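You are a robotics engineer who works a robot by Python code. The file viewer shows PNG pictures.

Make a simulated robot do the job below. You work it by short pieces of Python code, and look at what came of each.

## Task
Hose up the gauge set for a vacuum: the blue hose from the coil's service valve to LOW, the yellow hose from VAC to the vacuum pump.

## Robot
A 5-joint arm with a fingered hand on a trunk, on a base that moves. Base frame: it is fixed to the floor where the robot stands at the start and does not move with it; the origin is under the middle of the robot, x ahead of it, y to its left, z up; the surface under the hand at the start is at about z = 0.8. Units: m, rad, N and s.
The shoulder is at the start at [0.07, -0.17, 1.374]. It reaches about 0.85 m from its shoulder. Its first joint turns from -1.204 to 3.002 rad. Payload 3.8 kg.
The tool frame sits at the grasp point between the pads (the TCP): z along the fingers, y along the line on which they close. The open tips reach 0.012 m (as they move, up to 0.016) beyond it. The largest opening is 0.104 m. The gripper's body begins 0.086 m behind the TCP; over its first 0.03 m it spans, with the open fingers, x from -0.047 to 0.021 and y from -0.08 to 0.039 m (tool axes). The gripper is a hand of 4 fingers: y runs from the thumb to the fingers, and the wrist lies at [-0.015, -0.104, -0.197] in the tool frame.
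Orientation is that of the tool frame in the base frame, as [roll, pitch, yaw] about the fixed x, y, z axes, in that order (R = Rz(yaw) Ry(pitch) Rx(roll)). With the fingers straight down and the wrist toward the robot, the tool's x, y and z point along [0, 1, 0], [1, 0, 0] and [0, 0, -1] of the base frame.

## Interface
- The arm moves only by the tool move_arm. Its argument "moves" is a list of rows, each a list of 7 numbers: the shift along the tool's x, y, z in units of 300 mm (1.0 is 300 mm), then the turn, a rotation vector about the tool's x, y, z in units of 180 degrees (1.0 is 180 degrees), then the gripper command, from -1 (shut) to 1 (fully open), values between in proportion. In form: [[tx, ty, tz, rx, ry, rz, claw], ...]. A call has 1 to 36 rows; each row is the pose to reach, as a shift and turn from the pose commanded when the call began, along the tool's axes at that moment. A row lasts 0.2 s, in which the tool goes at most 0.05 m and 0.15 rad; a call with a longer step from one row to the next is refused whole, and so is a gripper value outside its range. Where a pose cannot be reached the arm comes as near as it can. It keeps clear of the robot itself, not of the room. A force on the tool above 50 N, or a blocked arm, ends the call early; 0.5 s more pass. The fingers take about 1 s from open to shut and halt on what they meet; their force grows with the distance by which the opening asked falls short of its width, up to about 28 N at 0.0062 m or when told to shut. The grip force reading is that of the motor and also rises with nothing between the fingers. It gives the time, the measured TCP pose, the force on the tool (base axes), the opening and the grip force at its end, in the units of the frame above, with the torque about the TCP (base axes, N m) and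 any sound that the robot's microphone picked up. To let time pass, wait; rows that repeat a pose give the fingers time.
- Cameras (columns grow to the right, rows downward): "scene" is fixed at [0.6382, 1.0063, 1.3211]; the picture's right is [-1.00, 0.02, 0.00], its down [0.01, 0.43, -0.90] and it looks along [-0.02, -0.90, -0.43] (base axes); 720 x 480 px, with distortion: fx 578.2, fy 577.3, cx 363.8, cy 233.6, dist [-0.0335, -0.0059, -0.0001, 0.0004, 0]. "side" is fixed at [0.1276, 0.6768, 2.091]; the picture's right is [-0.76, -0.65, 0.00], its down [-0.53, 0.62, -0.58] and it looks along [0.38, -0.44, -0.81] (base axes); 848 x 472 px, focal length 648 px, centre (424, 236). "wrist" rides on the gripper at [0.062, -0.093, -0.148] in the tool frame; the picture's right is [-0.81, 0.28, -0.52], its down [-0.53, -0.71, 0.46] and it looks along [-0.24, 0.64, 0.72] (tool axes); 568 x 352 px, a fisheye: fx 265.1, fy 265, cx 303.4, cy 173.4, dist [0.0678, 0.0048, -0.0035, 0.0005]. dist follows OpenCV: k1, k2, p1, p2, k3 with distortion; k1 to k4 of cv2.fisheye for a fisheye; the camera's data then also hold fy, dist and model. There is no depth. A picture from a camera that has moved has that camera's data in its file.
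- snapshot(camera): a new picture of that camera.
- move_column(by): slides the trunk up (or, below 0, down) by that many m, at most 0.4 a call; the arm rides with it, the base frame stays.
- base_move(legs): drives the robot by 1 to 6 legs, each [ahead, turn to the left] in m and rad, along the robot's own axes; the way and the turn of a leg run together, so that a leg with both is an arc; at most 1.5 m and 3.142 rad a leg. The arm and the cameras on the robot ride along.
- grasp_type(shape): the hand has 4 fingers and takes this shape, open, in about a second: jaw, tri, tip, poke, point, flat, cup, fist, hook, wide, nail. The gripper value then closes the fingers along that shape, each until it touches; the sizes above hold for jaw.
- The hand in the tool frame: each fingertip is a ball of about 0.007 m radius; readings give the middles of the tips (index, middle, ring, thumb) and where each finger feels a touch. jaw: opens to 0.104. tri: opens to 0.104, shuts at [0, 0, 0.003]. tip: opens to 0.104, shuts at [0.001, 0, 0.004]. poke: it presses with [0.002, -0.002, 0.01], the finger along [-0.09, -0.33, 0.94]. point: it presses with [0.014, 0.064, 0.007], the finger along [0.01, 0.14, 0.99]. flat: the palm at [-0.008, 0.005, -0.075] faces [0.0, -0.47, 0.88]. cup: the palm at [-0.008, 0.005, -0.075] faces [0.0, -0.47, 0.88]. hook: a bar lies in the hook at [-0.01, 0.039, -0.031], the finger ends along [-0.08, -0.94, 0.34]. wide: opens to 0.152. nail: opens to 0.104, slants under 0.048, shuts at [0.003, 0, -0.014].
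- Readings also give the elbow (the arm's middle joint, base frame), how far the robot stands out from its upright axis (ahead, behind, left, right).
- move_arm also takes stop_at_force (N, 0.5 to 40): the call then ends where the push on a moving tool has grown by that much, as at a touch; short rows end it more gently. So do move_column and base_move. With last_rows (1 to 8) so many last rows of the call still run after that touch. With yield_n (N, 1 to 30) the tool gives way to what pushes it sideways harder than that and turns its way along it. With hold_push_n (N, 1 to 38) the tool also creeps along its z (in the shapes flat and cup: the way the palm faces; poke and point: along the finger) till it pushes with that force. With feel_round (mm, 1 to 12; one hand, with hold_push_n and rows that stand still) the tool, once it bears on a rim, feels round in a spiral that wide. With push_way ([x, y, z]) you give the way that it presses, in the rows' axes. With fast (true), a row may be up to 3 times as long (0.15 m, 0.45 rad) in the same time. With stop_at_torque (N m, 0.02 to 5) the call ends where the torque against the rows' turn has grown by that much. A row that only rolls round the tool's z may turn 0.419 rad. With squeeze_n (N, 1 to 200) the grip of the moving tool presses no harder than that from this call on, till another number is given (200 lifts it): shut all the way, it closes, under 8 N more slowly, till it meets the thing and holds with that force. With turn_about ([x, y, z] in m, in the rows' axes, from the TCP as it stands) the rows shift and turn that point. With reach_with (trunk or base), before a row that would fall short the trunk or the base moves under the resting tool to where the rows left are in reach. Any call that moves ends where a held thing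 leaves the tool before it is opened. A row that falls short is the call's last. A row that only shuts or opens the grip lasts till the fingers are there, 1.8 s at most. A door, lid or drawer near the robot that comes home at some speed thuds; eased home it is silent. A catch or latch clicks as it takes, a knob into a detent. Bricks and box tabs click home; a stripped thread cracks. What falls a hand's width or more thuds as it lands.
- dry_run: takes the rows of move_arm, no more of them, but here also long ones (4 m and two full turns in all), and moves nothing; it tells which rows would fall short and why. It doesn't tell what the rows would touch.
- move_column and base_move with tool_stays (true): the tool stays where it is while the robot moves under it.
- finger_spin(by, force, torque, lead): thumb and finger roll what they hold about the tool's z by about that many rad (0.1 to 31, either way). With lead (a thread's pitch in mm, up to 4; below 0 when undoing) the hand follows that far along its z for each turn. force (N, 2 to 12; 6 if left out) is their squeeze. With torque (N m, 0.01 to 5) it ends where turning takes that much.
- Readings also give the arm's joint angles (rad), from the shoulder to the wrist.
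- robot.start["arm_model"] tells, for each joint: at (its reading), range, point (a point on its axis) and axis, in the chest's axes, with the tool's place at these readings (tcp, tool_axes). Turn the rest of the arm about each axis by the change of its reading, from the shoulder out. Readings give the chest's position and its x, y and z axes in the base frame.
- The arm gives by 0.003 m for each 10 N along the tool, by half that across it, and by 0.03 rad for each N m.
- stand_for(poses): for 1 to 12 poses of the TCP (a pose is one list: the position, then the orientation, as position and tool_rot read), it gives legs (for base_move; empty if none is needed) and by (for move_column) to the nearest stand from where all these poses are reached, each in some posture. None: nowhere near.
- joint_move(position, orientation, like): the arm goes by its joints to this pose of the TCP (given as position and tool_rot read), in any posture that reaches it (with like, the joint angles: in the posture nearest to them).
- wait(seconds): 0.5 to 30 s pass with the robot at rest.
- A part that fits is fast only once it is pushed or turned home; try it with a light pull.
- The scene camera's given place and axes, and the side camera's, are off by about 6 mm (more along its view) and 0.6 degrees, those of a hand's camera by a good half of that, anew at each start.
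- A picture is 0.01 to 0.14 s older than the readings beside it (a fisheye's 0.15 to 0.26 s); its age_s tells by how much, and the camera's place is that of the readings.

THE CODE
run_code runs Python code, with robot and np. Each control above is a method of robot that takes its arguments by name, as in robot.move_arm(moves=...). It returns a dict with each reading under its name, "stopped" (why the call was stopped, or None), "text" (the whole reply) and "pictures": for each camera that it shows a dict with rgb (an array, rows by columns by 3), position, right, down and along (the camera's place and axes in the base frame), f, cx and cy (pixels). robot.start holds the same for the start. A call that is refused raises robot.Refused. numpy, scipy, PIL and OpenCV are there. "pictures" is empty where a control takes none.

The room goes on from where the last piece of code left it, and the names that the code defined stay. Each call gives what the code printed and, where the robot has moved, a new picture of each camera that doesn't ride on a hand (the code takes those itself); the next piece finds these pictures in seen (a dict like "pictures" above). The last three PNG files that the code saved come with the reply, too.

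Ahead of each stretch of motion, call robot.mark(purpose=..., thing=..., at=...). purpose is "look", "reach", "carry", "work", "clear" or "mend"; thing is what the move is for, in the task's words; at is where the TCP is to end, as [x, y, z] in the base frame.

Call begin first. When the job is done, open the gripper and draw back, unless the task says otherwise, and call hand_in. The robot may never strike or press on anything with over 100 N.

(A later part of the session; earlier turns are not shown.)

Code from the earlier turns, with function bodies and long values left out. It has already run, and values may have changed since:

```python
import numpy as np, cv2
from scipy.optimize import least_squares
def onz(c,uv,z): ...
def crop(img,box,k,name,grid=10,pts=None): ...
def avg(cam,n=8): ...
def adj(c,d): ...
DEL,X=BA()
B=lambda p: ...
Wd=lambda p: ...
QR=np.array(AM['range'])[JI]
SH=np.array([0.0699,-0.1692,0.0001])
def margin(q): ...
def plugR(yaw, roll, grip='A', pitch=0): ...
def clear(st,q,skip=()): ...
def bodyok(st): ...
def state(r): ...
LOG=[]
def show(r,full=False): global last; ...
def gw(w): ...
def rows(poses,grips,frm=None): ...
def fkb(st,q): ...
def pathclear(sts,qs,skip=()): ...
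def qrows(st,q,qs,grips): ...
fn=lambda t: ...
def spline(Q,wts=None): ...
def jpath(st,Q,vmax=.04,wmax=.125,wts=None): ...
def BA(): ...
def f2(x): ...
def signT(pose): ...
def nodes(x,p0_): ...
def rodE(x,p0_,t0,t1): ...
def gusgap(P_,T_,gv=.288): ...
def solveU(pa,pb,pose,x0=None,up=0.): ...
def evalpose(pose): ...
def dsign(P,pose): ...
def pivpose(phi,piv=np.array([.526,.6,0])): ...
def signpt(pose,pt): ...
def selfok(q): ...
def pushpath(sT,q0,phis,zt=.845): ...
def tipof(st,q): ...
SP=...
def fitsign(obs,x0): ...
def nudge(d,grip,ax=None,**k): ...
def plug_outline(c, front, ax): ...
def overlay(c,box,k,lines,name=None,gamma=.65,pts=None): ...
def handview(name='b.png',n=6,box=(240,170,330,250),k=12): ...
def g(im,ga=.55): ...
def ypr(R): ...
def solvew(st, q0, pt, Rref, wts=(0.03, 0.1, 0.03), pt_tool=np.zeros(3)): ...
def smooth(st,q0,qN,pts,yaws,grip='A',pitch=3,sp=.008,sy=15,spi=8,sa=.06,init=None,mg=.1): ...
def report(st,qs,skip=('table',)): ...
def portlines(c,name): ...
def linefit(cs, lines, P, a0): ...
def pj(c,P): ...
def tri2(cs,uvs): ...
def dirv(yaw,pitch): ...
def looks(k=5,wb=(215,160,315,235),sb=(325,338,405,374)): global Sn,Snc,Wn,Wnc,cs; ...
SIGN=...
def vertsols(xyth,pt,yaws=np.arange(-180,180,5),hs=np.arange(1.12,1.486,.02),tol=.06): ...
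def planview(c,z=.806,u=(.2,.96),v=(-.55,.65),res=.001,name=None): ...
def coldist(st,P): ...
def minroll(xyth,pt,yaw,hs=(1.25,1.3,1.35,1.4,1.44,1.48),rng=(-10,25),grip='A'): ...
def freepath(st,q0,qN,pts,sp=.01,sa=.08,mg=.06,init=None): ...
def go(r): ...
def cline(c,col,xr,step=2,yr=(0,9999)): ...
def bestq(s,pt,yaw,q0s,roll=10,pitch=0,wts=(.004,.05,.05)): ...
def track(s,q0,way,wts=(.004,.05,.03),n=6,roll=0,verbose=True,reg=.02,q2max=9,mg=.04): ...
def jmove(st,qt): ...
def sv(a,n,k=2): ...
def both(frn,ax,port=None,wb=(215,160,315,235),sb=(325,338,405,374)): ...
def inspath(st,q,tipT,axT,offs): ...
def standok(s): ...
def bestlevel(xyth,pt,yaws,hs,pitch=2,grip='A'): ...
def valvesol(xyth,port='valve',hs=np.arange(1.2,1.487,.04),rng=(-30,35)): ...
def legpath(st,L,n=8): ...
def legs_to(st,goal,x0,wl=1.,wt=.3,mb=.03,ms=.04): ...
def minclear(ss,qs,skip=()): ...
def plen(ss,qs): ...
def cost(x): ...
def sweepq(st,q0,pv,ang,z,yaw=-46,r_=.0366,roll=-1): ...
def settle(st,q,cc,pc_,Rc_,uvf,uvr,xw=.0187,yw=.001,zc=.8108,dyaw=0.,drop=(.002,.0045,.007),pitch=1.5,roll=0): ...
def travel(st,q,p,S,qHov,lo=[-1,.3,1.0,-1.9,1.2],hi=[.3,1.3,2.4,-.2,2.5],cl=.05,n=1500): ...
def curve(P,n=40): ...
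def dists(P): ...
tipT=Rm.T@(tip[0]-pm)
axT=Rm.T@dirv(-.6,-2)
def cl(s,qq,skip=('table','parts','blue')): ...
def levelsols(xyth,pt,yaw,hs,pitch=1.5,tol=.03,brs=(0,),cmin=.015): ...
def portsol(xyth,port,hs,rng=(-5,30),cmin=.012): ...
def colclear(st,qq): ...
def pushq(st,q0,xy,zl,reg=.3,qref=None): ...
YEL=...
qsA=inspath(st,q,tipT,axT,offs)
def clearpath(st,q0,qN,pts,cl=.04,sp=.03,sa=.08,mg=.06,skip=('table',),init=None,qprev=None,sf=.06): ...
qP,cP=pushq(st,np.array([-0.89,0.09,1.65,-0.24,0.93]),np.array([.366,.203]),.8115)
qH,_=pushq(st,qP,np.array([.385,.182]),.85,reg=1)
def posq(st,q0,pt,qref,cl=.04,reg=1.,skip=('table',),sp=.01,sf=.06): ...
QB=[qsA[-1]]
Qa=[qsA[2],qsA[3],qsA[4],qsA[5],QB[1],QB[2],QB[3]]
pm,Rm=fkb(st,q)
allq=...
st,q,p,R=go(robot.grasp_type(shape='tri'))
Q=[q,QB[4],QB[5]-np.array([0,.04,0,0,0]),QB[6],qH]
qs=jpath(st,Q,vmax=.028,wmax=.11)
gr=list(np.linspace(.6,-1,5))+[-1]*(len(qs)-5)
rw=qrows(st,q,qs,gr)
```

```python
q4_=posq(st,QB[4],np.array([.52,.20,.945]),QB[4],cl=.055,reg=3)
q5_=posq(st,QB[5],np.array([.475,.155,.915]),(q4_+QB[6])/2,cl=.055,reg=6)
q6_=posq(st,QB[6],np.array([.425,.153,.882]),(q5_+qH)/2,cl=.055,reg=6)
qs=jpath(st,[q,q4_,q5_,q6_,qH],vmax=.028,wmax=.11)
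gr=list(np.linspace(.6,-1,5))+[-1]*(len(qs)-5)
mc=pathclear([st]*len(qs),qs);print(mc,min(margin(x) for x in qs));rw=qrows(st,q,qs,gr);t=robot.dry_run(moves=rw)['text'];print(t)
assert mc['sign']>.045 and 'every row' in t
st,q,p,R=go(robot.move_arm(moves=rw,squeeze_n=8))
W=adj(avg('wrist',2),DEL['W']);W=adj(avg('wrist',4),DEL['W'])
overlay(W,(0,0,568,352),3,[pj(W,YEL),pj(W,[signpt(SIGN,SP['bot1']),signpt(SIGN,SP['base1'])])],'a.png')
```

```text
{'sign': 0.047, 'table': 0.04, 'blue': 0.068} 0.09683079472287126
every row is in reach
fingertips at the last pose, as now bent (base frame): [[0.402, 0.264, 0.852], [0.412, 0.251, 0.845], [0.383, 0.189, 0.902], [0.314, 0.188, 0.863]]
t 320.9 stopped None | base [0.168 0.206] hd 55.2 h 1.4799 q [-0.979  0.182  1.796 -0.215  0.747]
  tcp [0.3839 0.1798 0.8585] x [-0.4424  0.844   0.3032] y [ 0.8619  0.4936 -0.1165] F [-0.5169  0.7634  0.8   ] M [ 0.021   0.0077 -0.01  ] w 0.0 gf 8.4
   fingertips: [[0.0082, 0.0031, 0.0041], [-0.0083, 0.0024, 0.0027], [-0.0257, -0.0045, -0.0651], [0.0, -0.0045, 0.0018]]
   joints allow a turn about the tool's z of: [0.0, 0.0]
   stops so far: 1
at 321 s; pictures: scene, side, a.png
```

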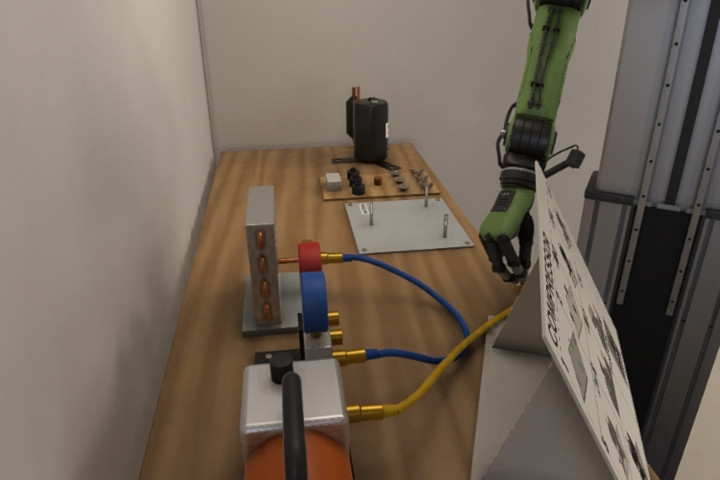

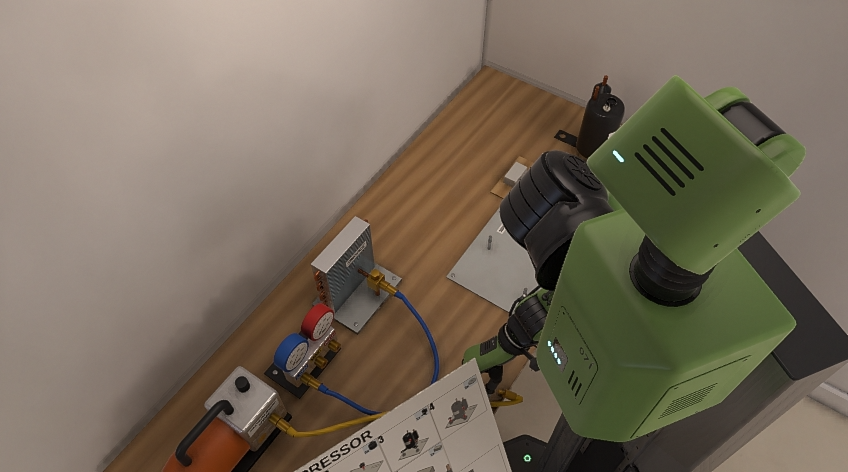

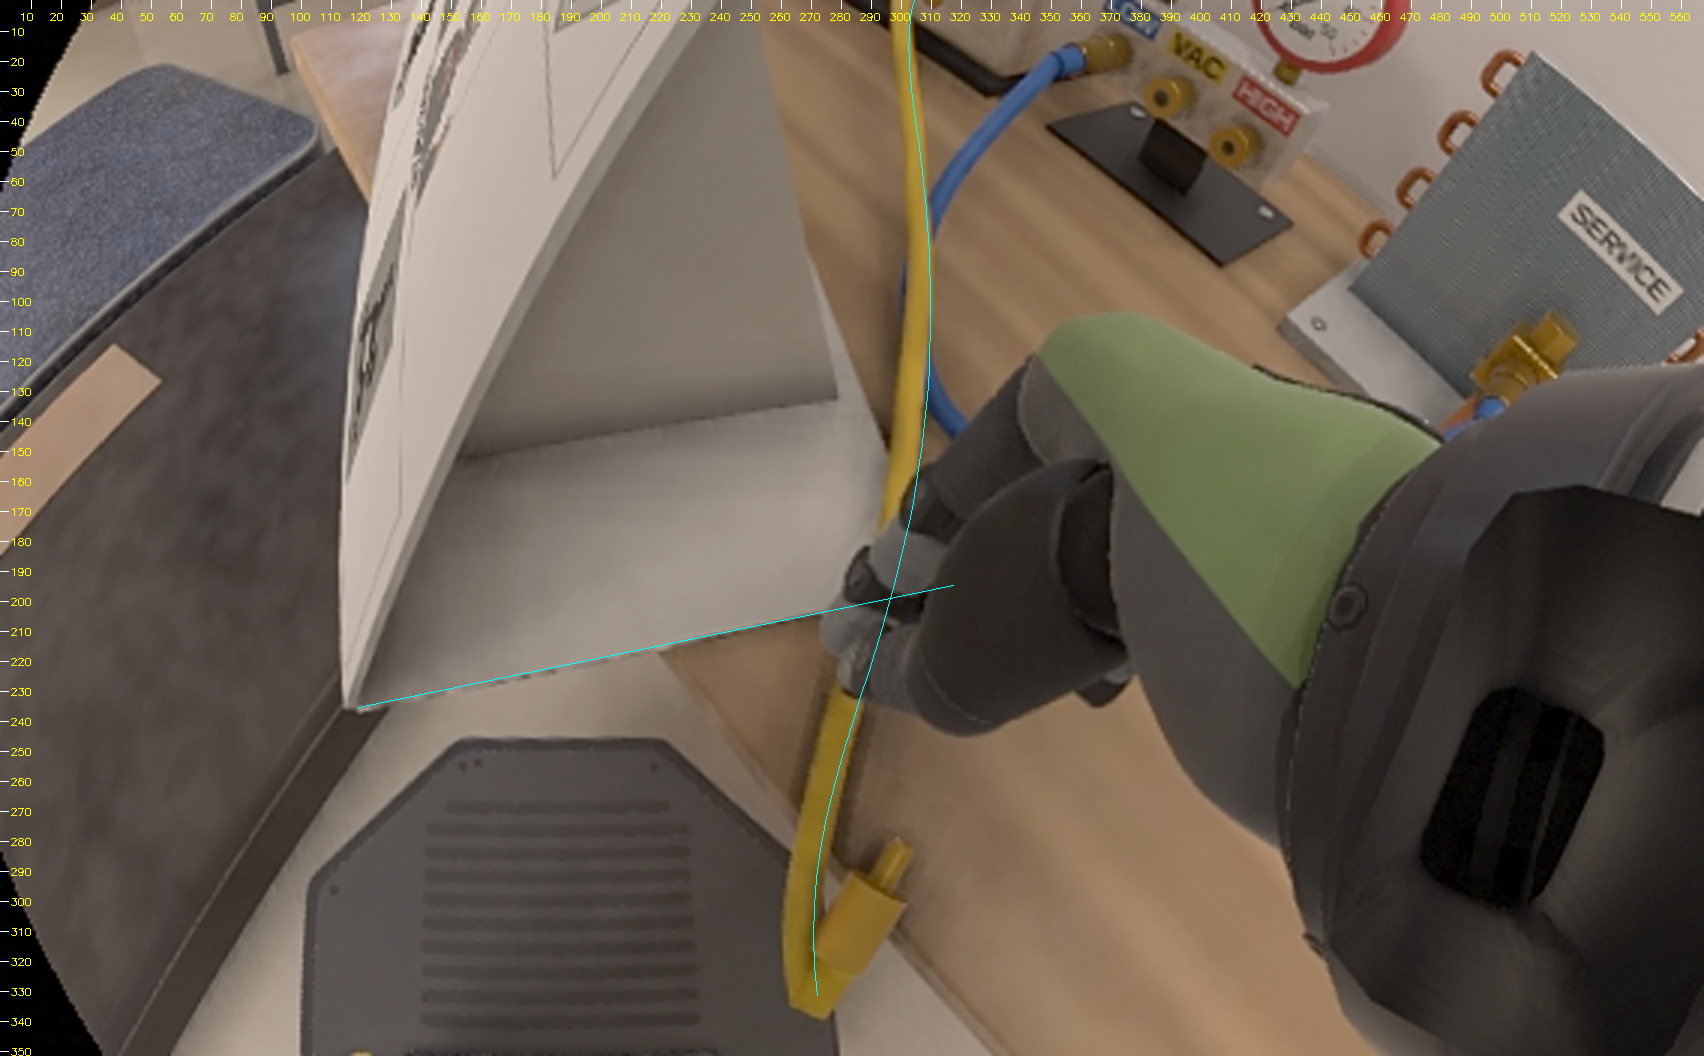

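```python
for uv in[(280.5,232),(274,258),(268,285),(266,310),(269,334),(300,160),(305,120)]: print(uv,B(onz(W,uv,.808)).round(4),B(onz(W,uv,.812)).round(4))
for uv in[(220,217),(273,204),(277,285),(300,313)]: print(uv,B(onz(W,uv,.802)).round(4))
TIPS=np.array([[0.0082,0.0031,0.0041],[-0.0083,0.0024,0.0027],[0,-0.0045,0.0018]])
def pushq2(st,q0,xy,zl,qref,reg=2.,cl=.042,k=1):
    def res(x):
        p_,R_=fkb(st,x);T=p_+TIPS@R_.T;c=clear(st,x,('table','parts','blue'))
        return np.r_[(T[k,:2]-xy)/.001,(T[:,2].min()-zl)/.0005,(T[k,2]-T[:,2].min())/.002,reg*(x-qref),200*min(0,min(c.values())-cl),200*min(0,colclear(st,x)-.035),50*min(0,selfok(x)-.07),100*np.maximum(0,QR[:,0]+.08-x),100*np.maximum(0,x-QR[:,1]+.08)]
    return least_squares(res,q0,method='lm').x
xs=curve([(.372,.2),(.397,.172),(.432,.145),(.47,.122)],8);qs=[];qq=qP
for xy in xs:
    qq=pushq2(st,qq,xy,.8115,qq);qs.append(qq)
report(st,qs)
for x in qs:
    p1,R1=fkb(st,x);print((p1+TIPS@R1.T).round(3).tolist(),round(colclear(st,x),3))
```

```text
(280.5, 232) [0.3854 0.1859 0.808 ] [0.3841 0.1852 0.812 ]
(274, 258) [0.3657 0.1713 0.808 ] [0.3647 0.1709 0.812 ]
(268, 285) [0.347  0.1567 0.808 ] [0.3464 0.1565 0.812 ]
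(266, 310) [0.3326 0.142  0.808 ] [0.3322 0.1421 0.812 ]
(269, 334) [0.322  0.1258 0.808 ] [0.3218 0.1262 0.812 ]
(300, 160) [0.4519 0.2336 0.808 ] [0.4494 0.2321 0.812 ]
(305, 120) [0.4949 0.2729 0.808 ] [0.4917 0.2707 0.812 ]
(220, 217) [0.3515 0.2313 0.802 ]
(273, 204) [0.3996 0.2128 0.802 ]
(277, 285) [0.3538 0.1521 0.802 ]
(300, 313) [0.3531 0.1214 0.802 ]
[-0.86  0.09  1.58 -0.13  1.19] [0.371 0.206 0.818] [ 87.  29. -17.] self 0.05 {'sign': 0.042, 'gus0': 0.069, 'blue': 0.067}
[-0.87  0.13  1.58 -0.13  1.19] [0.382 0.192 0.818] [ 89.  28. -16.] self 0.09 {'sign': 0.046, 'gus0': 0.077, 'blue': 0.061}
[-0.88  0.18  1.58 -0.13  1.19] [0.394 0.179 0.818] [ 92.  27. -15.] self 0.13 {'sign': 0.051, 'blue': 0.054}
[-0.88  0.22  1.57 -0.13  1.19] [0.408 0.167 0.818] [ 94.  25. -14.] self 0.18 {'sign': 0.056, 'blue': 0.047}
[-0.88  0.26  1.57 -0.13  1.19] [0.422 0.157 0.818] [ 96.  24. -14.] self 0.22 {'sign': 0.061, 'blue': 0.04}
[-0.88  0.3   1.56 -0.14  1.19] [0.436 0.147 0.818] [ 98.  22. -13.] self 0.26 {'sign': 0.067, 'blue': 0.032}
[-0.87  0.35  1.55 -0.14  1.18] [0.452 0.137 0.817] [100.  21. -12.] self 0.30 {'sign': 0.073, 'blue': 0.025}
[-0.87  0.38  1.54 -0.15  1.18] [0.467 0.128 0.817] [102.  19. -11.] self 0.34 {'blue': 0.019}
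[[0.373, 0.215, 0.818], [0.372, 0.2, 0.812], [0.366, 0.206, 0.818]] 0.045
[[0.384, 0.201, 0.818], [0.383, 0.186, 0.811], [0.377, 0.192, 0.818]] 0.061
[[0.396, 0.188, 0.818], [0.396, 0.173, 0.811], [0.389, 0.179, 0.818]] 0.077
[[0.409, 0.177, 0.817], [0.41, 0.161, 0.811], [0.403, 0.167, 0.818]] 0.092
[[0.423, 0.166, 0.817], [0.424, 0.15, 0.811], [0.417, 0.156, 0.817]] 0.108
[[0.437, 0.156, 0.816], [0.439, 0.14, 0.811], [0.432, 0.146, 0.817]] 0.123
[[0.452, 0.147, 0.816], [0.454, 0.131, 0.811], [0.447, 0.137, 0.817]] 0.135
[[0.467, 0.138, 0.816], [0.47, 0.122, 0.811], [0.462, 0.128, 0.816]] 0.147
at 321 s; pictures: none, as the robot has not moved
```

```python
qm=pushq2(st,(q+qs[0])/2,np.array([.376,.196]),.832,(q+qs[0])/2,reg=4)
d1=jpath(st,[q,qm,qs[0]],vmax=.012,wmax=.1);d2=jpath(st,qs,vmax=.012,wmax=.1)
report(st,d1);rw=qrows(st,q,d1+d2,[-1]*(len(d1)+len(d2)));t=robot.dry_run(moves=rw)['text'];print(len(rw),t)
assert 'every row' in t
robot.mark(purpose='work',thing='yellow hose (slide its free end back onto the bench)',at=[float(x) for x in Wd(fkb(st,qs[-1])[0])])
st,q,p,R=show(robot.move_arm(moves=rw,stop_at_force=6))
W=adj(avg('wrist',2),DEL['W']);W=adj(avg('wrist',4),DEL['W'])
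overlay(W,(0,0,568,352),3,[],'a.png')
```

```text
[-0.97  0.17  1.79 -0.21  0.77] [0.383 0.182 0.857] [116.  19.  -7.] self 0.13 {'sign': 0.062, 'gus0': 0.079, 'blue': 0.08}
[-0.96  0.16  1.76 -0.2   0.83] [0.38  0.187 0.853] [112.  21.  -8.] self 0.11 {'sign': 0.061, 'gus0': 0.076, 'blue': 0.077}
[-0.94  0.14  1.74 -0.19  0.89] [0.377 0.194 0.848] [107.  23.  -9.] self 0.09 {'sign': 0.059, 'gus0': 0.074, 'blue': 0.075}
[-0.92  0.12  1.71 -0.18  0.96] [0.375 0.199 0.843] [103.  25. -11.] self 0.07 {'sign': 0.058, 'gus0': 0.071, 'blue': 0.072}
[-0.91  0.11  1.67 -0.16  1.03] [0.373 0.203 0.836] [ 98.  27. -13.] self 0.06 {'sign': 0.054, 'gus0': 0.069, 'blue': 0.07}
[-0.89  0.1   1.63 -0.15  1.11] [0.372 0.205 0.828] [ 92.  28. -15.] self 0.05 {'sign': 0.048, 'gus0': 0.068, 'blue': 0.068}
[-0.87  0.09  1.59 -0.13  1.17] [0.371 0.205 0.821] [ 88.  29. -16.] self 0.05 {'sign': 0.043, 'gus0': 0.069, 'blue': 0.067}
[-0.86  0.09  1.58 -0.13  1.19] [0.371 0.206 0.818] [ 87.  29. -17.] self 0.05 {'sign': 0.042, 'gus0': 0.069, 'blue': 0.067}
21 every row is in reach
fingertips at the last pose, as now bent (base frame): [[0.448, 0.19, 0.815], [0.454, 0.175, 0.81], [0.473, 0.142, 0.869], [0.445, 0.18, 0.816]]
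t 328.7 stopped None | base [0.1676 0.2063] hd 55.2 h 1.4799 q [-0.864  0.38   1.536 -0.143  1.183]
  tcp [0.4672 0.1308 0.8164] x [-0.199   0.9212  0.3344] y [ 0.9405  0.2754 -0.1988] F [-0.2276  1.5356  0.1   ] M [ 0.0352 -0.0443  0.01  ] w 0.0 gf 7.9
   fingertips: [[0.0089, 0.0014, 0.0042], [-0.0083, 0.0024, 0.0027], [-0.0257, -0.0045, -0.0651], [0.0, -0.0048, 0.0022]]
   joints allow a turn about the tool's z of: [0.0, 0.0]
   stops so far: 1
at 329 s; pictures: scene, side, a.png
```

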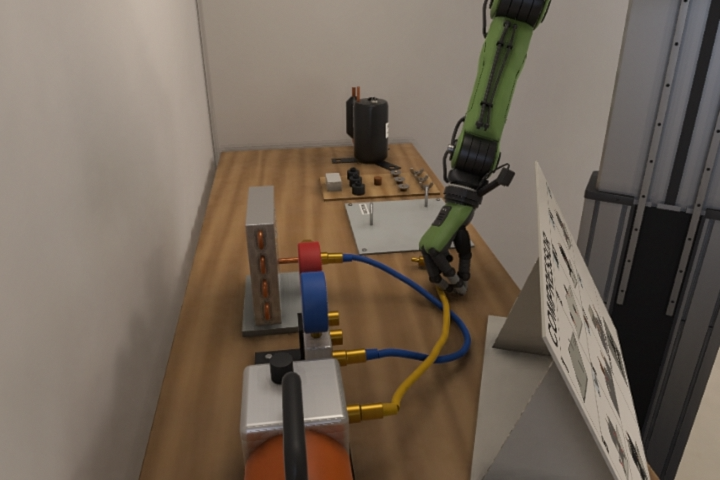

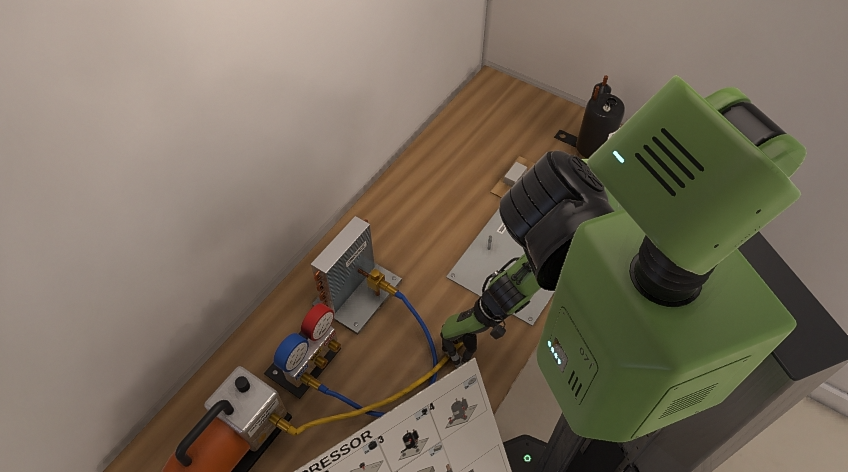

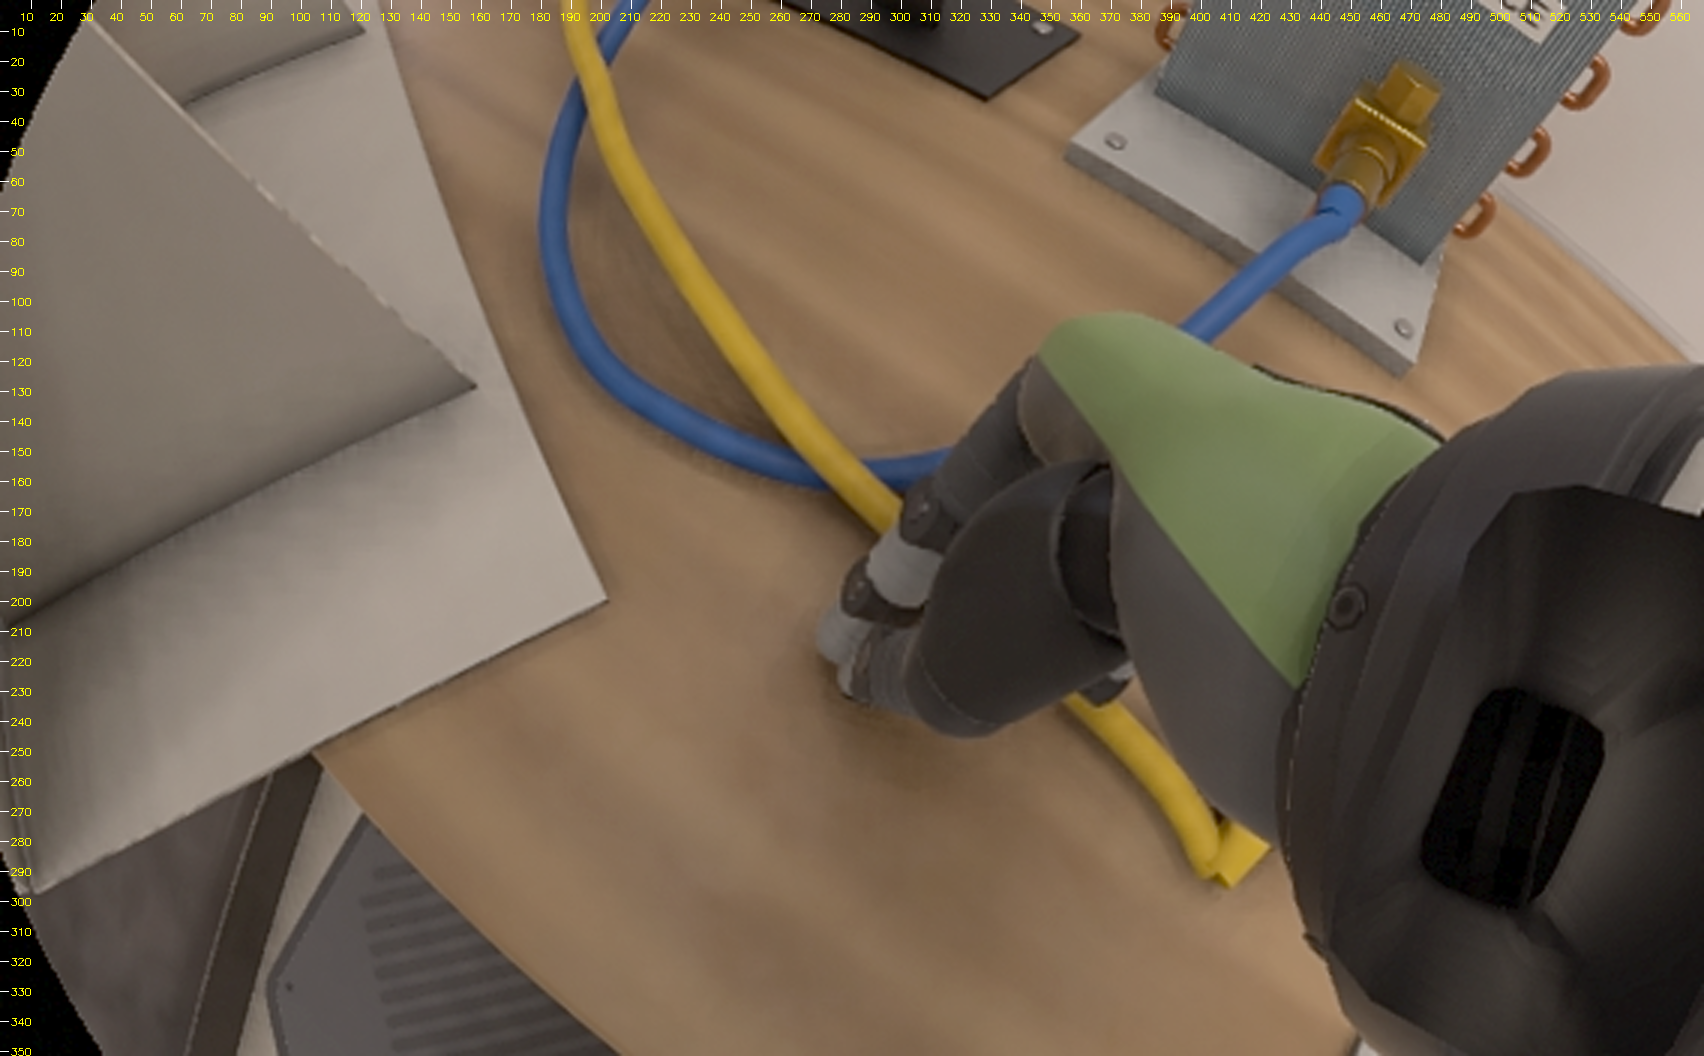

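```python
S=adj(avg('scene'),DEL['S']);D=adj(avg('side'),DEL['D'])
crop(g(S['rgb'],.7),(390,230,490,320),12,'b.png');crop(g(D['rgb'],.7),(420,290,510,390),11,'c.png')
for uv in[(405,288),(395,268),(380,250),(360,234),(297,172),(265,137),(205,52)]: print(uv,B(onz(W,uv,.809)).round(4))
print(B(onz(S,(411.5,260),.8108)))
```

```text
(405, 288) [0.4754 0.0305 0.809 ]
(395, 268) [0.4843 0.0454 0.809 ]
(380, 250) [0.4896 0.0629 0.809 ]
(360, 234) [0.491  0.0828 0.809 ]
(297, 172) [0.5037 0.1514 0.809 ]
(265, 137) [0.5135 0.1924 0.809 ]
(205, 52) [0.5594 0.3168 0.809 ]
[0.5251 0.0131 0.8108]
at 333 s; pictures: b.png, c.png
```

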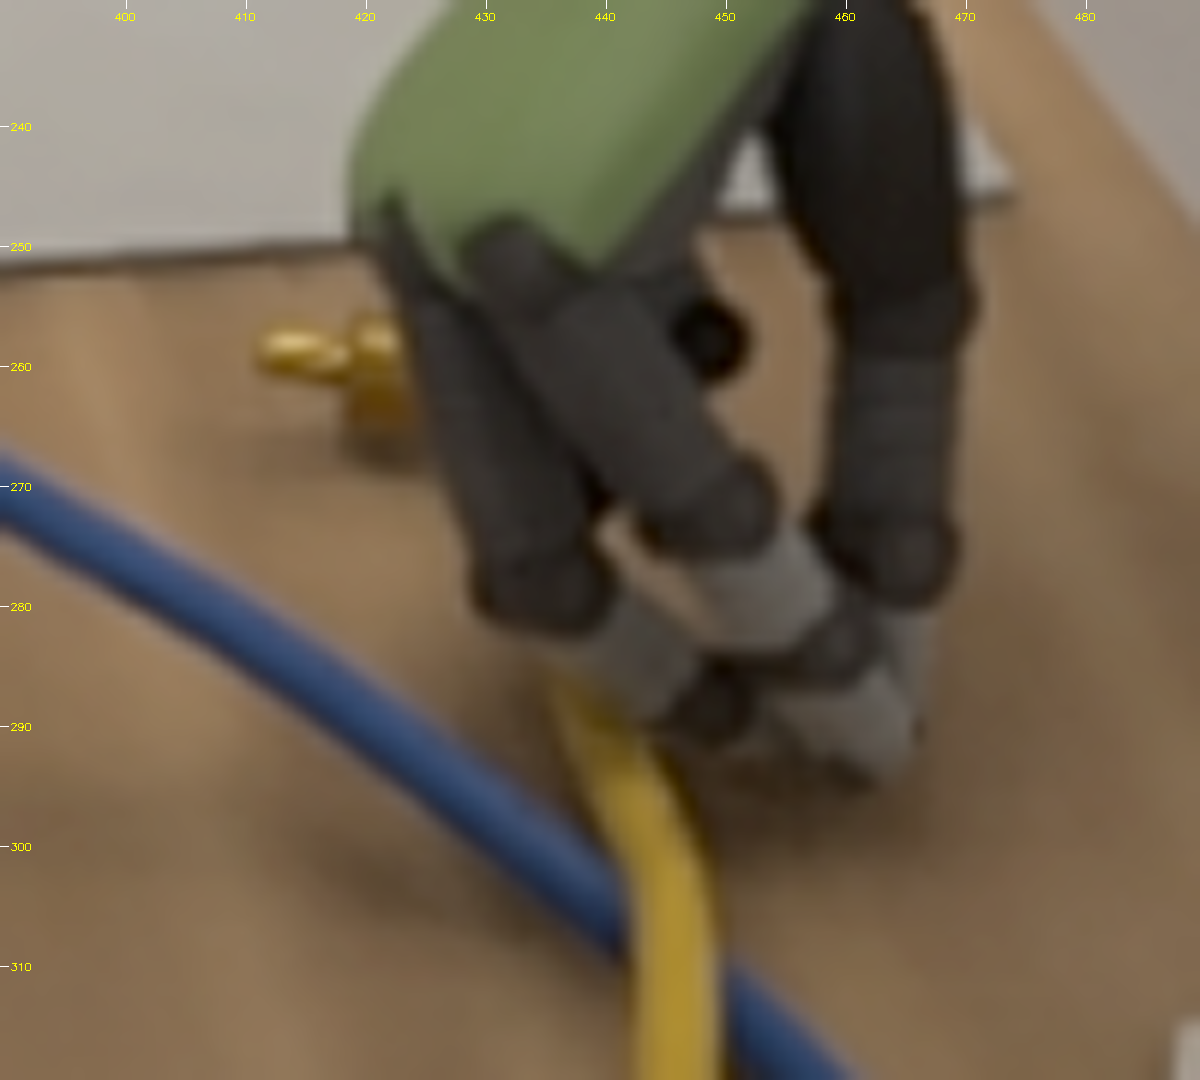

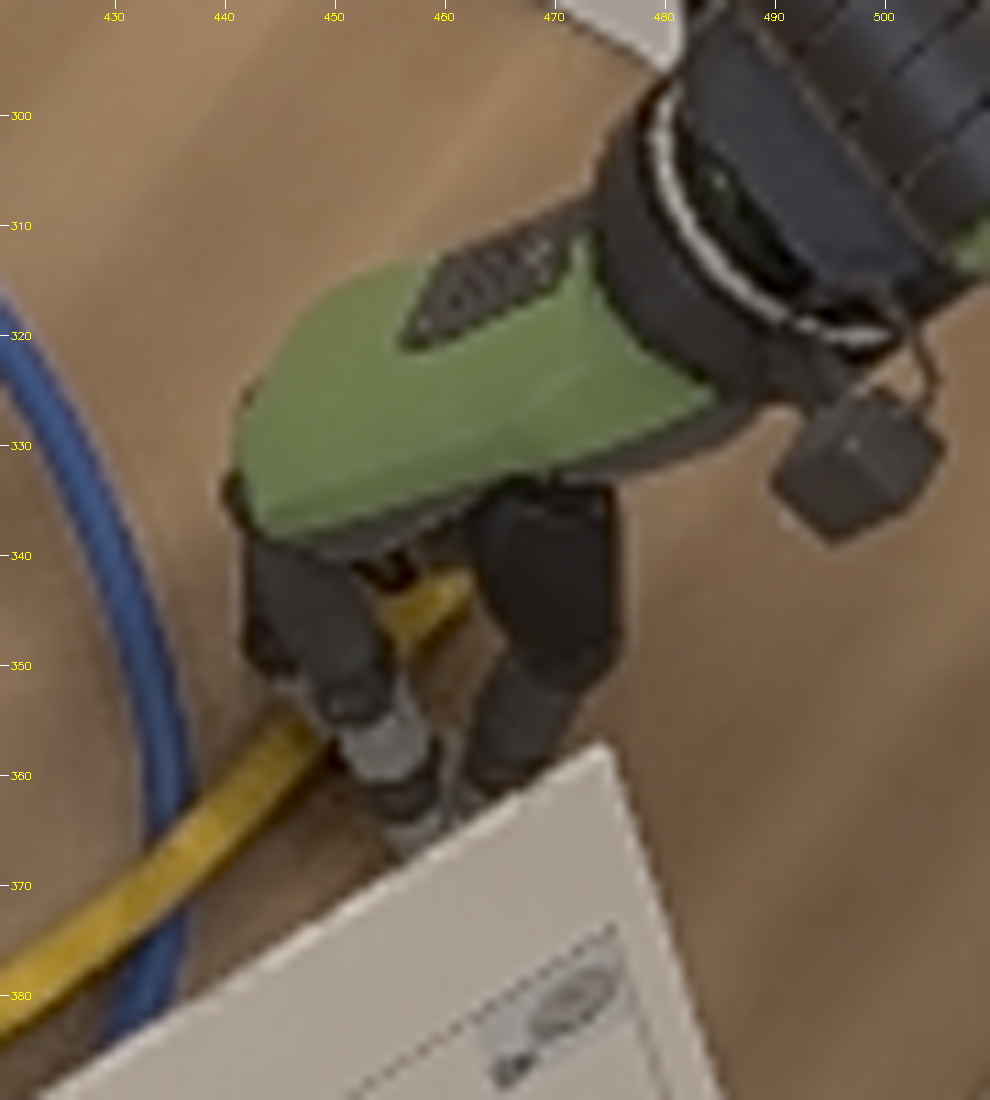

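```python
pv=np.array([.468,.032])
for yaw in(-60,-70,-80,-90):
    pt=np.r_[pv+.021*dirv(yaw,0)[:2],.8125];out=[]
    for x in(.10,.14,.168,.2,.23):
        for y in np.arange(.06,.36,.03):
            for th in range(-40,50,5):
                s=(x,y,np.radians(th),1.48)
                if not standok(s): continue
                o=levelsols(s[:3],pt,yaw,(1.48,1.42),tol=.04)
                if o: out.append((x,round(y,2),th,o[1],round(o[0],3),o[2].round(2).tolist(),round(o[3],3)))
    print('yaw',yaw,len(out))
    out.sort(key=lambda a:np.hypot(a[0]-.168,a[1]-.206)+.002*abs(a[2]-55))
    for o in out[:10]: print('  ',o)
```

```text
yaw -60 28
   (0.168, np.float64(0.21), 20, 1.48, np.float64(0.03), [-0.08, 0.18, 1.25, -1.8, 2.92], 0.116)
   (0.168, np.float64(0.18), 20, 1.48, np.float64(0.025), [-0.05, 0.12, 1.24, -1.82, 2.95], 0.118)
   (0.14, np.float64(0.21), 20, 1.48, np.float64(0.03), [0.01, 0.19, 1.15, -1.79, 2.9], 0.113)
   (0.2, np.float64(0.21), 20, 1.48, np.float64(0.025), [-0.17, 0.17, 1.34, -1.8, 2.94], 0.118)
   (0.14, np.float64(0.18), 20, 1.48, np.float64(0.02), [0.03, 0.13, 1.14, -1.8, 2.93], 0.116)
   (0.168, np.float64(0.24), 15, 1.48, np.float64(0.028), [-0.04, 0.18, 1.21, -1.78, 2.85], 0.105)
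   (0.14, np.float64(0.24), 15, 1.48, np.float64(0.032), [0.05, 0.18, 1.1, -1.77, 2.83], 0.102)
   (0.2, np.float64(0.24), 15, 1.48, np.float64(0.026), [-0.13, 0.17, 1.31, -1.79, 2.87], 0.108)
   (0.1, np.float64(0.21), 20, 1.48, np.float64(0.022), [0.14, 0.21, 0.98, -1.75, 2.87], 0.109)
   (0.1, np.float64(0.18), 20, 1.48, np.float64(0.02), [0.16, 0.15, 0.97, -1.76, 2.91], 0.112)
yaw -70 16
   (0.168, np.float64(0.24), 10, 1.48, np.float64(0.012), [0.04, 0.15, 1.13, -1.8, 2.93], 0.111)
   (0.14, np.float64(0.24), 10, 1.48, np.float64(0.019), [0.13, 0.15, 1.01, -1.77, 2.91], 0.109)
   (0.2, np.float64(0.24), 10, 1.48, np.float64(0.006), [-0.06, 0.14, 1.24, -1.81, 2.94], 0.113)
   (0.168, np.float64(0.27), 10, 1.48, np.float64(0.037), [0.03, 0.21, 1.12, -1.78, 2.89], 0.107)
   (0.14, np.float64(0.27), 10, 1.48, np.float64(0.023), [0.13, 0.2, 1.0, -1.75, 2.88], 0.103)
   (0.1, np.float64(0.24), 10, 1.48, np.float64(0.036), [0.29, 0.15, 0.79, -1.71, 2.9], 0.105)
   (0.1, np.float64(0.27), 10, 1.48, np.float64(0.003), [0.29, 0.2, 0.77, -1.69, 2.86], 0.099)
   (0.168, np.float64(0.3), 5, 1.48, np.float64(0.03), [0.1, 0.19, 1.04, -1.75, 2.82], 0.092)
   (0.2, np.float64(0.3), 5, 1.48, np.float64(0.013), [-0.01, 0.2, 1.17, -1.77, 2.83], 0.095)
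   (0.1, np.float64(0.3), 10, 1.48, np.float64(0.027), [0.29, 0.25, 0.74, -1.66, 2.82], 0.093)
yaw -80 11
   (0.168, np.float64(0.3), 0, 1.48, np.float64(0.019), [0.18, 0.15, 0.94, -1.75, 2.9], 0.097)
   (0.14, np.float64(0.3), 0, 1.48, np.float64(0.038), [0.29, 0.15, 0.78, -1.7, 2.9], 0.097)
   (0.2, np.float64(0.3), 0, 1.48, np.float64(0.0), [0.07, 0.17, 1.09, -1.79, 2.91], 0.099)
   (0.1, np.float64(0.3), 5, 1.48, np.float64(0.028), [0.42, 0.21, 0.56, -1.61, 2.91], 0.102)
   (0.2, np.float64(0.06), 20, 1.48, np.float64(0.028), [-0.02, -0.07, 1.22, -1.83, -2.95], 0.135)
   (0.23, np.float64(0.3), 0, 1.48, np.float64(0.018), [-0.02, 0.17, 1.19, -1.8, 2.92], 0.101)
   (0.1, np.float64(0.3), 0, 1.42, np.float64(0.036), [0.33, 0.16, 0.97, -1.92, 2.89], 0.096)
   (0.23, np.float64(0.06), 20, 1.48, np.float64(0.002), [-0.11, -0.1, 1.3, -1.83, -2.94], 0.134)
   (0.168, np.float64(0.33), 0, 1.48, np.float64(0.015), [0.2, 0.21, 0.9, -1.73, 2.86], 0.091)
   (0.14, np.float64(0.33), 0, 1.48, np.float64(0.01), [0.32, 0.2, 0.73, -1.67, 2.86], 0.09)
yaw -90 7
   (0.168, np.float64(0.09), 10, 1.48, np.float64(0.025), [0.12, -0.08, 1.05, -1.81, -2.93], 0.138)
   (0.14, np.float64(0.09), 10, 1.48, np.float64(0.04), [0.21, -0.07, 0.92, -1.77, -2.94], 0.138)
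   (0.2, np.float64(0.09), 10, 1.48, np.float64(0.007), [0.02, -0.1, 1.17, -1.82, -2.93], 0.138)
   (0.14, np.float64(0.33), -5, 1.42, np.float64(0.035), [0.28, 0.18, 1.03, -1.95, 2.94], 0.097)
   (0.1, np.float64(0.06), 10, 1.48, np.float64(0.036), [0.43, -0.1, 0.58, -1.64, -2.9], 0.139)
   (0.1, np.float64(0.33), -5, 1.42, np.float64(0.0), [0.44, 0.16, 0.78, -1.87, 2.95], 0.093)
   (0.23, np.float64(0.33), -10, 1.48, np.float64(0.032), [0.13, 0.13, 1.03, -1.78, 2.93], 0.088)
at 333 s; pictures: none, as the robot has not moved
```

```python
prev=None
for r in LOG:
    s_=state(r)[0];k=(round(s_[0],2),round(s_[1],2),round(np.degrees(s_[2])/2)*2,round(s_[3],2))
    if k!=prev: print(r['t'],k,r['stopped'] and r['stopped'][:40]);prev=k
print(SH)
```

```text
2.7 (np.float64(0.21), np.float64(0.01), 12, np.float64(1.37)) None
7.1 (np.float64(0.21), np.float64(0.01), 12, np.float64(1.19)) None
11.5 (np.float64(0.21), np.float64(0.01), 12, np.float64(1.14)) the force on the tool changed by as much
17.7 (np.float64(0.21), np.float64(0.01), 12, np.float64(1.48)) the held thing left the tool; the comman
23.0 (np.float64(0.21), np.float64(0.01), 12, np.float64(1.19)) None
26.1 (np.float64(0.21), np.float64(0.01), 12, np.float64(1.16)) the force on the tool changed by as much
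28.7 (np.float64(0.21), np.float64(0.01), 12, np.float64(1.2)) None
30.0 (np.float64(0.21), np.float64(0.01), 12, np.float64(1.26)) None
35.1 (np.float64(0.21), np.float64(0.01), 12, np.float64(1.18)) None
40.8 (np.float64(0.21), np.float64(0.01), 12, np.float64(1.38)) None
46.7 (np.float64(0.21), np.float64(0.01), 46, np.float64(1.38)) None
54.0 (np.float64(0.18), np.float64(-0.03), 52, np.float64(1.38)) None
56.0 (np.float64(0.15), np.float64(-0.07), 58, np.float64(1.38)) None
57.0 (np.float64(0.15), np.float64(-0.07), 58, np.float64(1.42)) None
63.3 (np.float64(0.22), np.float64(0.06), 64, np.float64(1.42)) None
65.0 (np.float64(0.22), np.float64(0.06), 64, np.float64(1.37)) None
66.3 (np.float64(0.22), np.float64(0.06), 64, np.float64(1.36)) the force on the tool changed by as much
71.8 (np.float64(0.22), np.float64(0.06), 64, np.float64(1.42)) None
73.1 (np.float64(0.22), np.float64(0.06), 64, np.float64(1.37)) None
76.7 (np.float64(0.22), np.float64(0.06), 64, np.float64(1.4)) the held thing left the tool; the comman
81.8 (np.float64(0.22), np.float64(0.06), 64, np.float64(1.46)) None
110.1 (np.float64(0.22), np.float64(0.06), 76, np.float64(1.46)) stopped in leg 1: the robot was blocked 
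114.6 (np.float64(0.16), np.float64(-0.07), 106, np.float64(1.46)) None
116.3 (np.float64(0.16), np.float64(-0.07), 106, np.float64(1.36)) None
122.2 (np.float64(0.16), np.float64(-0.07), 106, np.float64(1.48)) None
133.9 (np.float64(0.16), np.float64(-0.07), 28, np.float64(1.48)) None
140.8 (np.float64(0.04), np.float64(-0.15), 36, np.float64(1.48)) None
155.8 (np.float64(0.08), np.float64(-0.12), 34, np.float64(1.48)) None
157.6 (np.float64(0.08), np.float64(-0.12), 34, np.float64(1.38)) None
164.3 (np.float64(0.08), np.float64(-0.11), 34, np.float64(1.19)) None
165.4 (np.float64(0.08), np.float64(-0.12), 34, np.float64(1.19)) None
170.5 (np.float64(0.08), np.float64(-0.12), 34, np.float64(1.46)) None
175.9 (np.float64(0.23), np.float64(0.05), 62, np.float64(1.46)) None
199.1 (np.float64(0.23), np.float64(0.04), 62, np.float64(1.46)) None
203.6 (np.float64(0.2), np.float64(-0.0), 62, np.float64(1.46)) None
208.1 (np.float64(0.2), np.float64(-0.01), 62, np.float64(1.46)) None
259.1 (np.float64(0.2), np.float64(0.23), 20, np.float64(1.46)) None
293.7 (np.float64(0.17), np.float64(0.21), 56, np.float64(1.46)) None
299.5 (np.float64(0.17), np.float64(0.21), 56, np.float64(1.48)) None
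310.0 (np.float64(0.16), np.float64(0.21), 56, np.float64(1.48)) None
311.3 (np.float64(0.17), np.float64(0.21), 56, np.float64(1.48)) None
[ 0.0699 -0.1692  0.0001]
at 333 s; pictures: none, as the robot has not moved
```

```python
L=[(.085,0.),(0.,np.radians(-52))];Sx=legpath(st,L,4);sG=Sx[-1];print(sG,[ (round(bodyok(s),3),round(coldist(s,(.265,.269)),3)) for s in Sx])
for yaw in(-60,-65,-70,-75,-80,-85):
    pt=np.r_[pv+.021*dirv(yaw,0)[:2],.8125];x=solvew(sG,np.array([0,.15,1.15,-1.8,2.9]),pt,plugR(np.radians(yaw),0,'A',np.radians(1.5)),wts=(.03,.1,.03));report(sG,[x])
qHov=solvew(sG,x,np.r_[pv+[.02,0],.87],plugR(np.radians(-55),0,'A',np.radians(1.5)));report(sG,[qHov])
qt=travel(st,q,p,Sx,qHov,lo=[-1,.2,1.3,-1.9,1.2],hi=[.1,.9,2.3,-.4,2.8],cl=.055,n=600)
```

```text
(np.float64(0.21612071678316452), np.float64(0.27605857864716576), np.float64(0.05607439091951283), np.float64(1.4798999999999998)) [(np.float64(0.108), 0.131), (np.float64(0.096), 0.11), (np.float64(0.083), 0.088), (np.float64(0.071), 0.067), (np.float64(0.095), 0.076), (np.float64(0.12), 0.084), (np.float64(0.147), 0.09), (np.float64(0.173), 0.093)]
[-0.13  0.16  1.36 -1.71  2.79] [0.478 0.014 0.813] [-68.  -0.  -8.] self 0.30 {'parts': 0.049}
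[-0.1   0.16  1.31 -1.74  2.84] [0.477 0.013 0.813] [-71.   0.  -5.] self 0.30 {'parts': 0.051}
[-0.06  0.16  1.26 -1.78  2.89] [0.475 0.012 0.813] [-74.   1.  -3.] self 0.30 {'parts': 0.052}
[-0.04  0.15  1.22 -1.8   2.92] [0.473 0.012 0.813] [-76.   1.  -1.] self 0.29 {'parts': 0.053}
[-0.01  0.15  1.18 -1.82  2.94] [0.472 0.011 0.812] [-78.   2.   1.] self 0.29 {'parts': 0.054}
[ 0.    0.15  1.15 -1.83  2.96] [0.47  0.011 0.812] [-79.   2.   3.] self 0.29 {'parts': 0.054}
[-0.2   0.16  1.66 -1.88  2.74] [0.488 0.032 0.87 ] [-64.  -1. -11.] self 0.30 {'parts': 0.072}
[-0.92  0.47  2.06 -0.86  1.91] 3.08 [0.486 0.182 0.911] [ 61.  17. -24.] [0.393 0.01  0.911] {'sign': 0.053, 'gus0': 0.07, 'parts': 0.056, 'blue': 0.047}
[-0.83  0.45  2.09 -1.1   1.88] 3.11 [0.502 0.188 0.913] [ 60.  11. -22.] [0.407 0.001 0.913] {'sign': 0.054, 'gus0': 0.079, 'parts': 0.055, 'blue': 0.05}
[-0.94  0.48  1.99 -0.62  1.88] 3.07 [0.486 0.195 0.911] [ 65.  25. -25.] [0.403 0.018 0.911] {'sign': 0.055, 'gus0': 0.064, 'parts': 0.057, 'blue': 0.051}
at 333 s; pictures: none, as the robot has not moved
```

```python
qt=np.array([-0.88,0.46,2.08,-1.0,1.9])
q1_=pushq2(st,q,np.array([.464,.131]),.826,q+(qt-q)*.08,reg=4);q2_=posq(st,q1_,np.array([.472,.155,.868]),(q1_+qt)/2,cl=.04,reg=6)
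qs=jpath(st,[q,q1_,q2_,qt],vmax=.022,wmax=.11);report(st,qs)
gr=[-1]*5+list(np.linspace(-1,gw(.035),len(qs)-5))
rw=qrows(st,q,qs,gr);t=robot.dry_run(moves=rw)['text'];print(len(rw),t);assert 'every row' in t
assert pathclear([st]*len(qs),qs).get('sign',1)>.04
robot.mark(purpose='clear',thing='yellow hose',at=[float(x) for x in Wd(fkb(st,qt)[0])])
st,q,p,R=go(robot.move_arm(moves=rw))
W=adj(avg('wrist',2),DEL['W']);W=adj(avg('wrist',4),DEL['W']);S=adj(avg('scene'),DEL['S']);D=adj(avg('side'),DEL['D'])
overlay(W,(0,0,568,352),3,[],'a.png')
planview(S,z=.809,u=(.33,.7),v=(-.08,.35),res=.0004,name='b.png');planview(D,z=.809,u=(.33,.7),v=(-.08,.35),res=.0004,name='c.png');
```

```text
[-0.88  0.38  1.57 -0.16  1.21] [0.464 0.133 0.823] [101.  20. -12.] self 0.34 {'sign': 0.075, 'blue': 0.019}
[-0.91  0.39  1.65 -0.22  1.27] [0.46  0.14  0.837] [ 98.  21. -13.] self 0.35 {'sign': 0.064, 'blue': 0.024}
[-0.94  0.41  1.73 -0.3   1.38] [0.458 0.145 0.854] [ 93.  22. -16.] self 0.37 {'sign': 0.053, 'blue': 0.033}
[-0.96  0.44  1.8  -0.38  1.49] [0.46  0.148 0.866] [ 87.  22. -19.] self 0.39 {'sign': 0.045, 'blue': 0.037}
[-0.97  0.45  1.85 -0.47  1.59] [0.465 0.151 0.875] [ 81.  21. -21.] self 0.40 {'sign': 0.04, 'blue': 0.039}
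[-0.96  0.46  1.91 -0.57  1.69] [0.471 0.157 0.883] [ 76.  19. -22.] self 0.42 {'sign': 0.038, 'blue': 0.04}
[-0.94  0.47  1.96 -0.7   1.76] [0.477 0.164 0.891] [ 70.  17. -23.] self 0.42 {'sign': 0.04, 'blue': 0.042}
[-0.92  0.47  2.02 -0.84  1.83] [0.485 0.172 0.9  ] [ 65.  15. -23.] self 0.42 {'sign': 0.048, 'blue': 0.047}
[-0.89  0.46  2.06 -0.96  1.88] [0.49  0.179 0.908] [ 61.  14. -23.] self 0.42 {'sign': 0.055, 'blue': 0.053}
[-0.88  0.46  2.08 -1.    1.9 ] [0.492 0.181 0.912] [ 60.  13. -23.] self 0.41 {'sign': 0.058, 'blue': 0.056}
10 every row is in reach
fingertips at the last pose, as now bent (base frame): [[0.472, 0.244, 0.91], [0.467, 0.227, 0.906], [0.474, 0.192, 0.966], [0.463, 0.237, 0.912]]
Traceback (most recent call last):
  File "code250", line 6, in <module>
    assert pathclear([st]*len(qs),qs).get('sign',1)>.04
           ^^^^^^^^^^^^^^^^^^^^^^^^^^^^^^^^^^^^^^^^^^^^
AssertionError
at 336 s; pictures: scene, side
```

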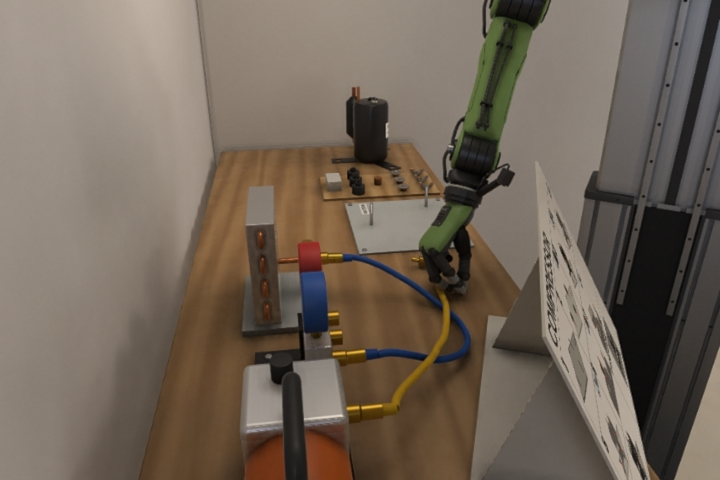

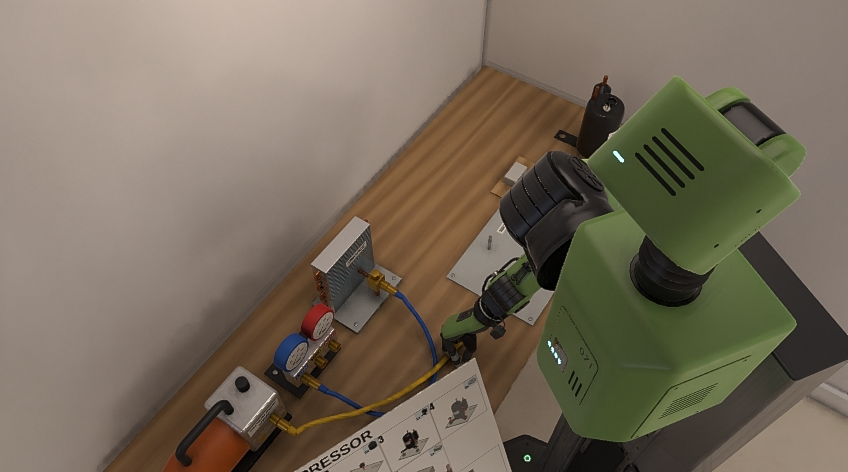

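```python
q2_=posq(st,q1_,np.array([.482,.158,.875]),(q1_+qt)/2+np.array([0,0,0,-.05,-.05]),cl=.047,reg=6,skip=('table','blue'))
qs=jpath(st,[q,q1_,q2_,qt],vmax=.022,wmax=.11);mc=pathclear([st]*len(qs),qs);print(mc)
gr=[-1]*5+list(np.linspace(-1,gw(.035),len(qs)-5))
rw=qrows(st,q,qs,gr);t=robot.dry_run(moves=rw)['text'];print(len(rw),t);assert 'every row' in t
assert mc.get('sign',1)>.04
robot.mark(purpose='clear',thing='yellow hose',at=[float(x) for x in Wd(fkb(st,qt)[0])])
st,q,p,R=go(robot.move_arm(moves=rw))
W=adj(avg('wrist',2),DEL['W']);W=adj(avg('wrist',4),DEL['W']);S=adj(avg('scene'),DEL['S']);D=adj(avg('side'),DEL['D'])
overlay(W,(0,0,568,352),3,[],'a.png')
planview(S,z=.809,u=(.33,.7),v=(-.08,.35),res=.0004,name='b.png');planview(D,z=.809,u=(.33,.7),v=(-.08,.35),res=.0004,name='c.png');
```

```text
{'sign': 0.046, 'table': 0.003, 'blue': 0.019}
10 every row is in reach
fingertips at the last pose, as now bent (base frame): [[0.472, 0.244, 0.91], [0.467, 0.227, 0.906], [0.474, 0.192, 0.966], [0.463, 0.237, 0.912]]
t 340.1 stopped None | base [0.168  0.2058] hd 55.2 h 1.4799 q [-0.878  0.457  2.079 -1.002  1.895]
  tcp [0.4924 0.1813 0.9115] x [0.4864 0.845  0.2221] y [ 0.8377 -0.3786 -0.3936] F [-0.3295  0.6414 -0.4   ] M [ 0.0054 -0.0409  0.03  ] w 0.0321 gf 0.1
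   fingertips: [[0.0092, 0.0247, 0.0046], [-0.0075, 0.0254, 0.0042], [-0.0245, -0.007, -0.0553], [0.0003, -0.0249, 0.0034]]
   joints allow a turn about the tool's z of: [0.0, 0.0]
   stops so far: 1
at 340 s; pictures: scene, side, a.png, b.png, c.png
```

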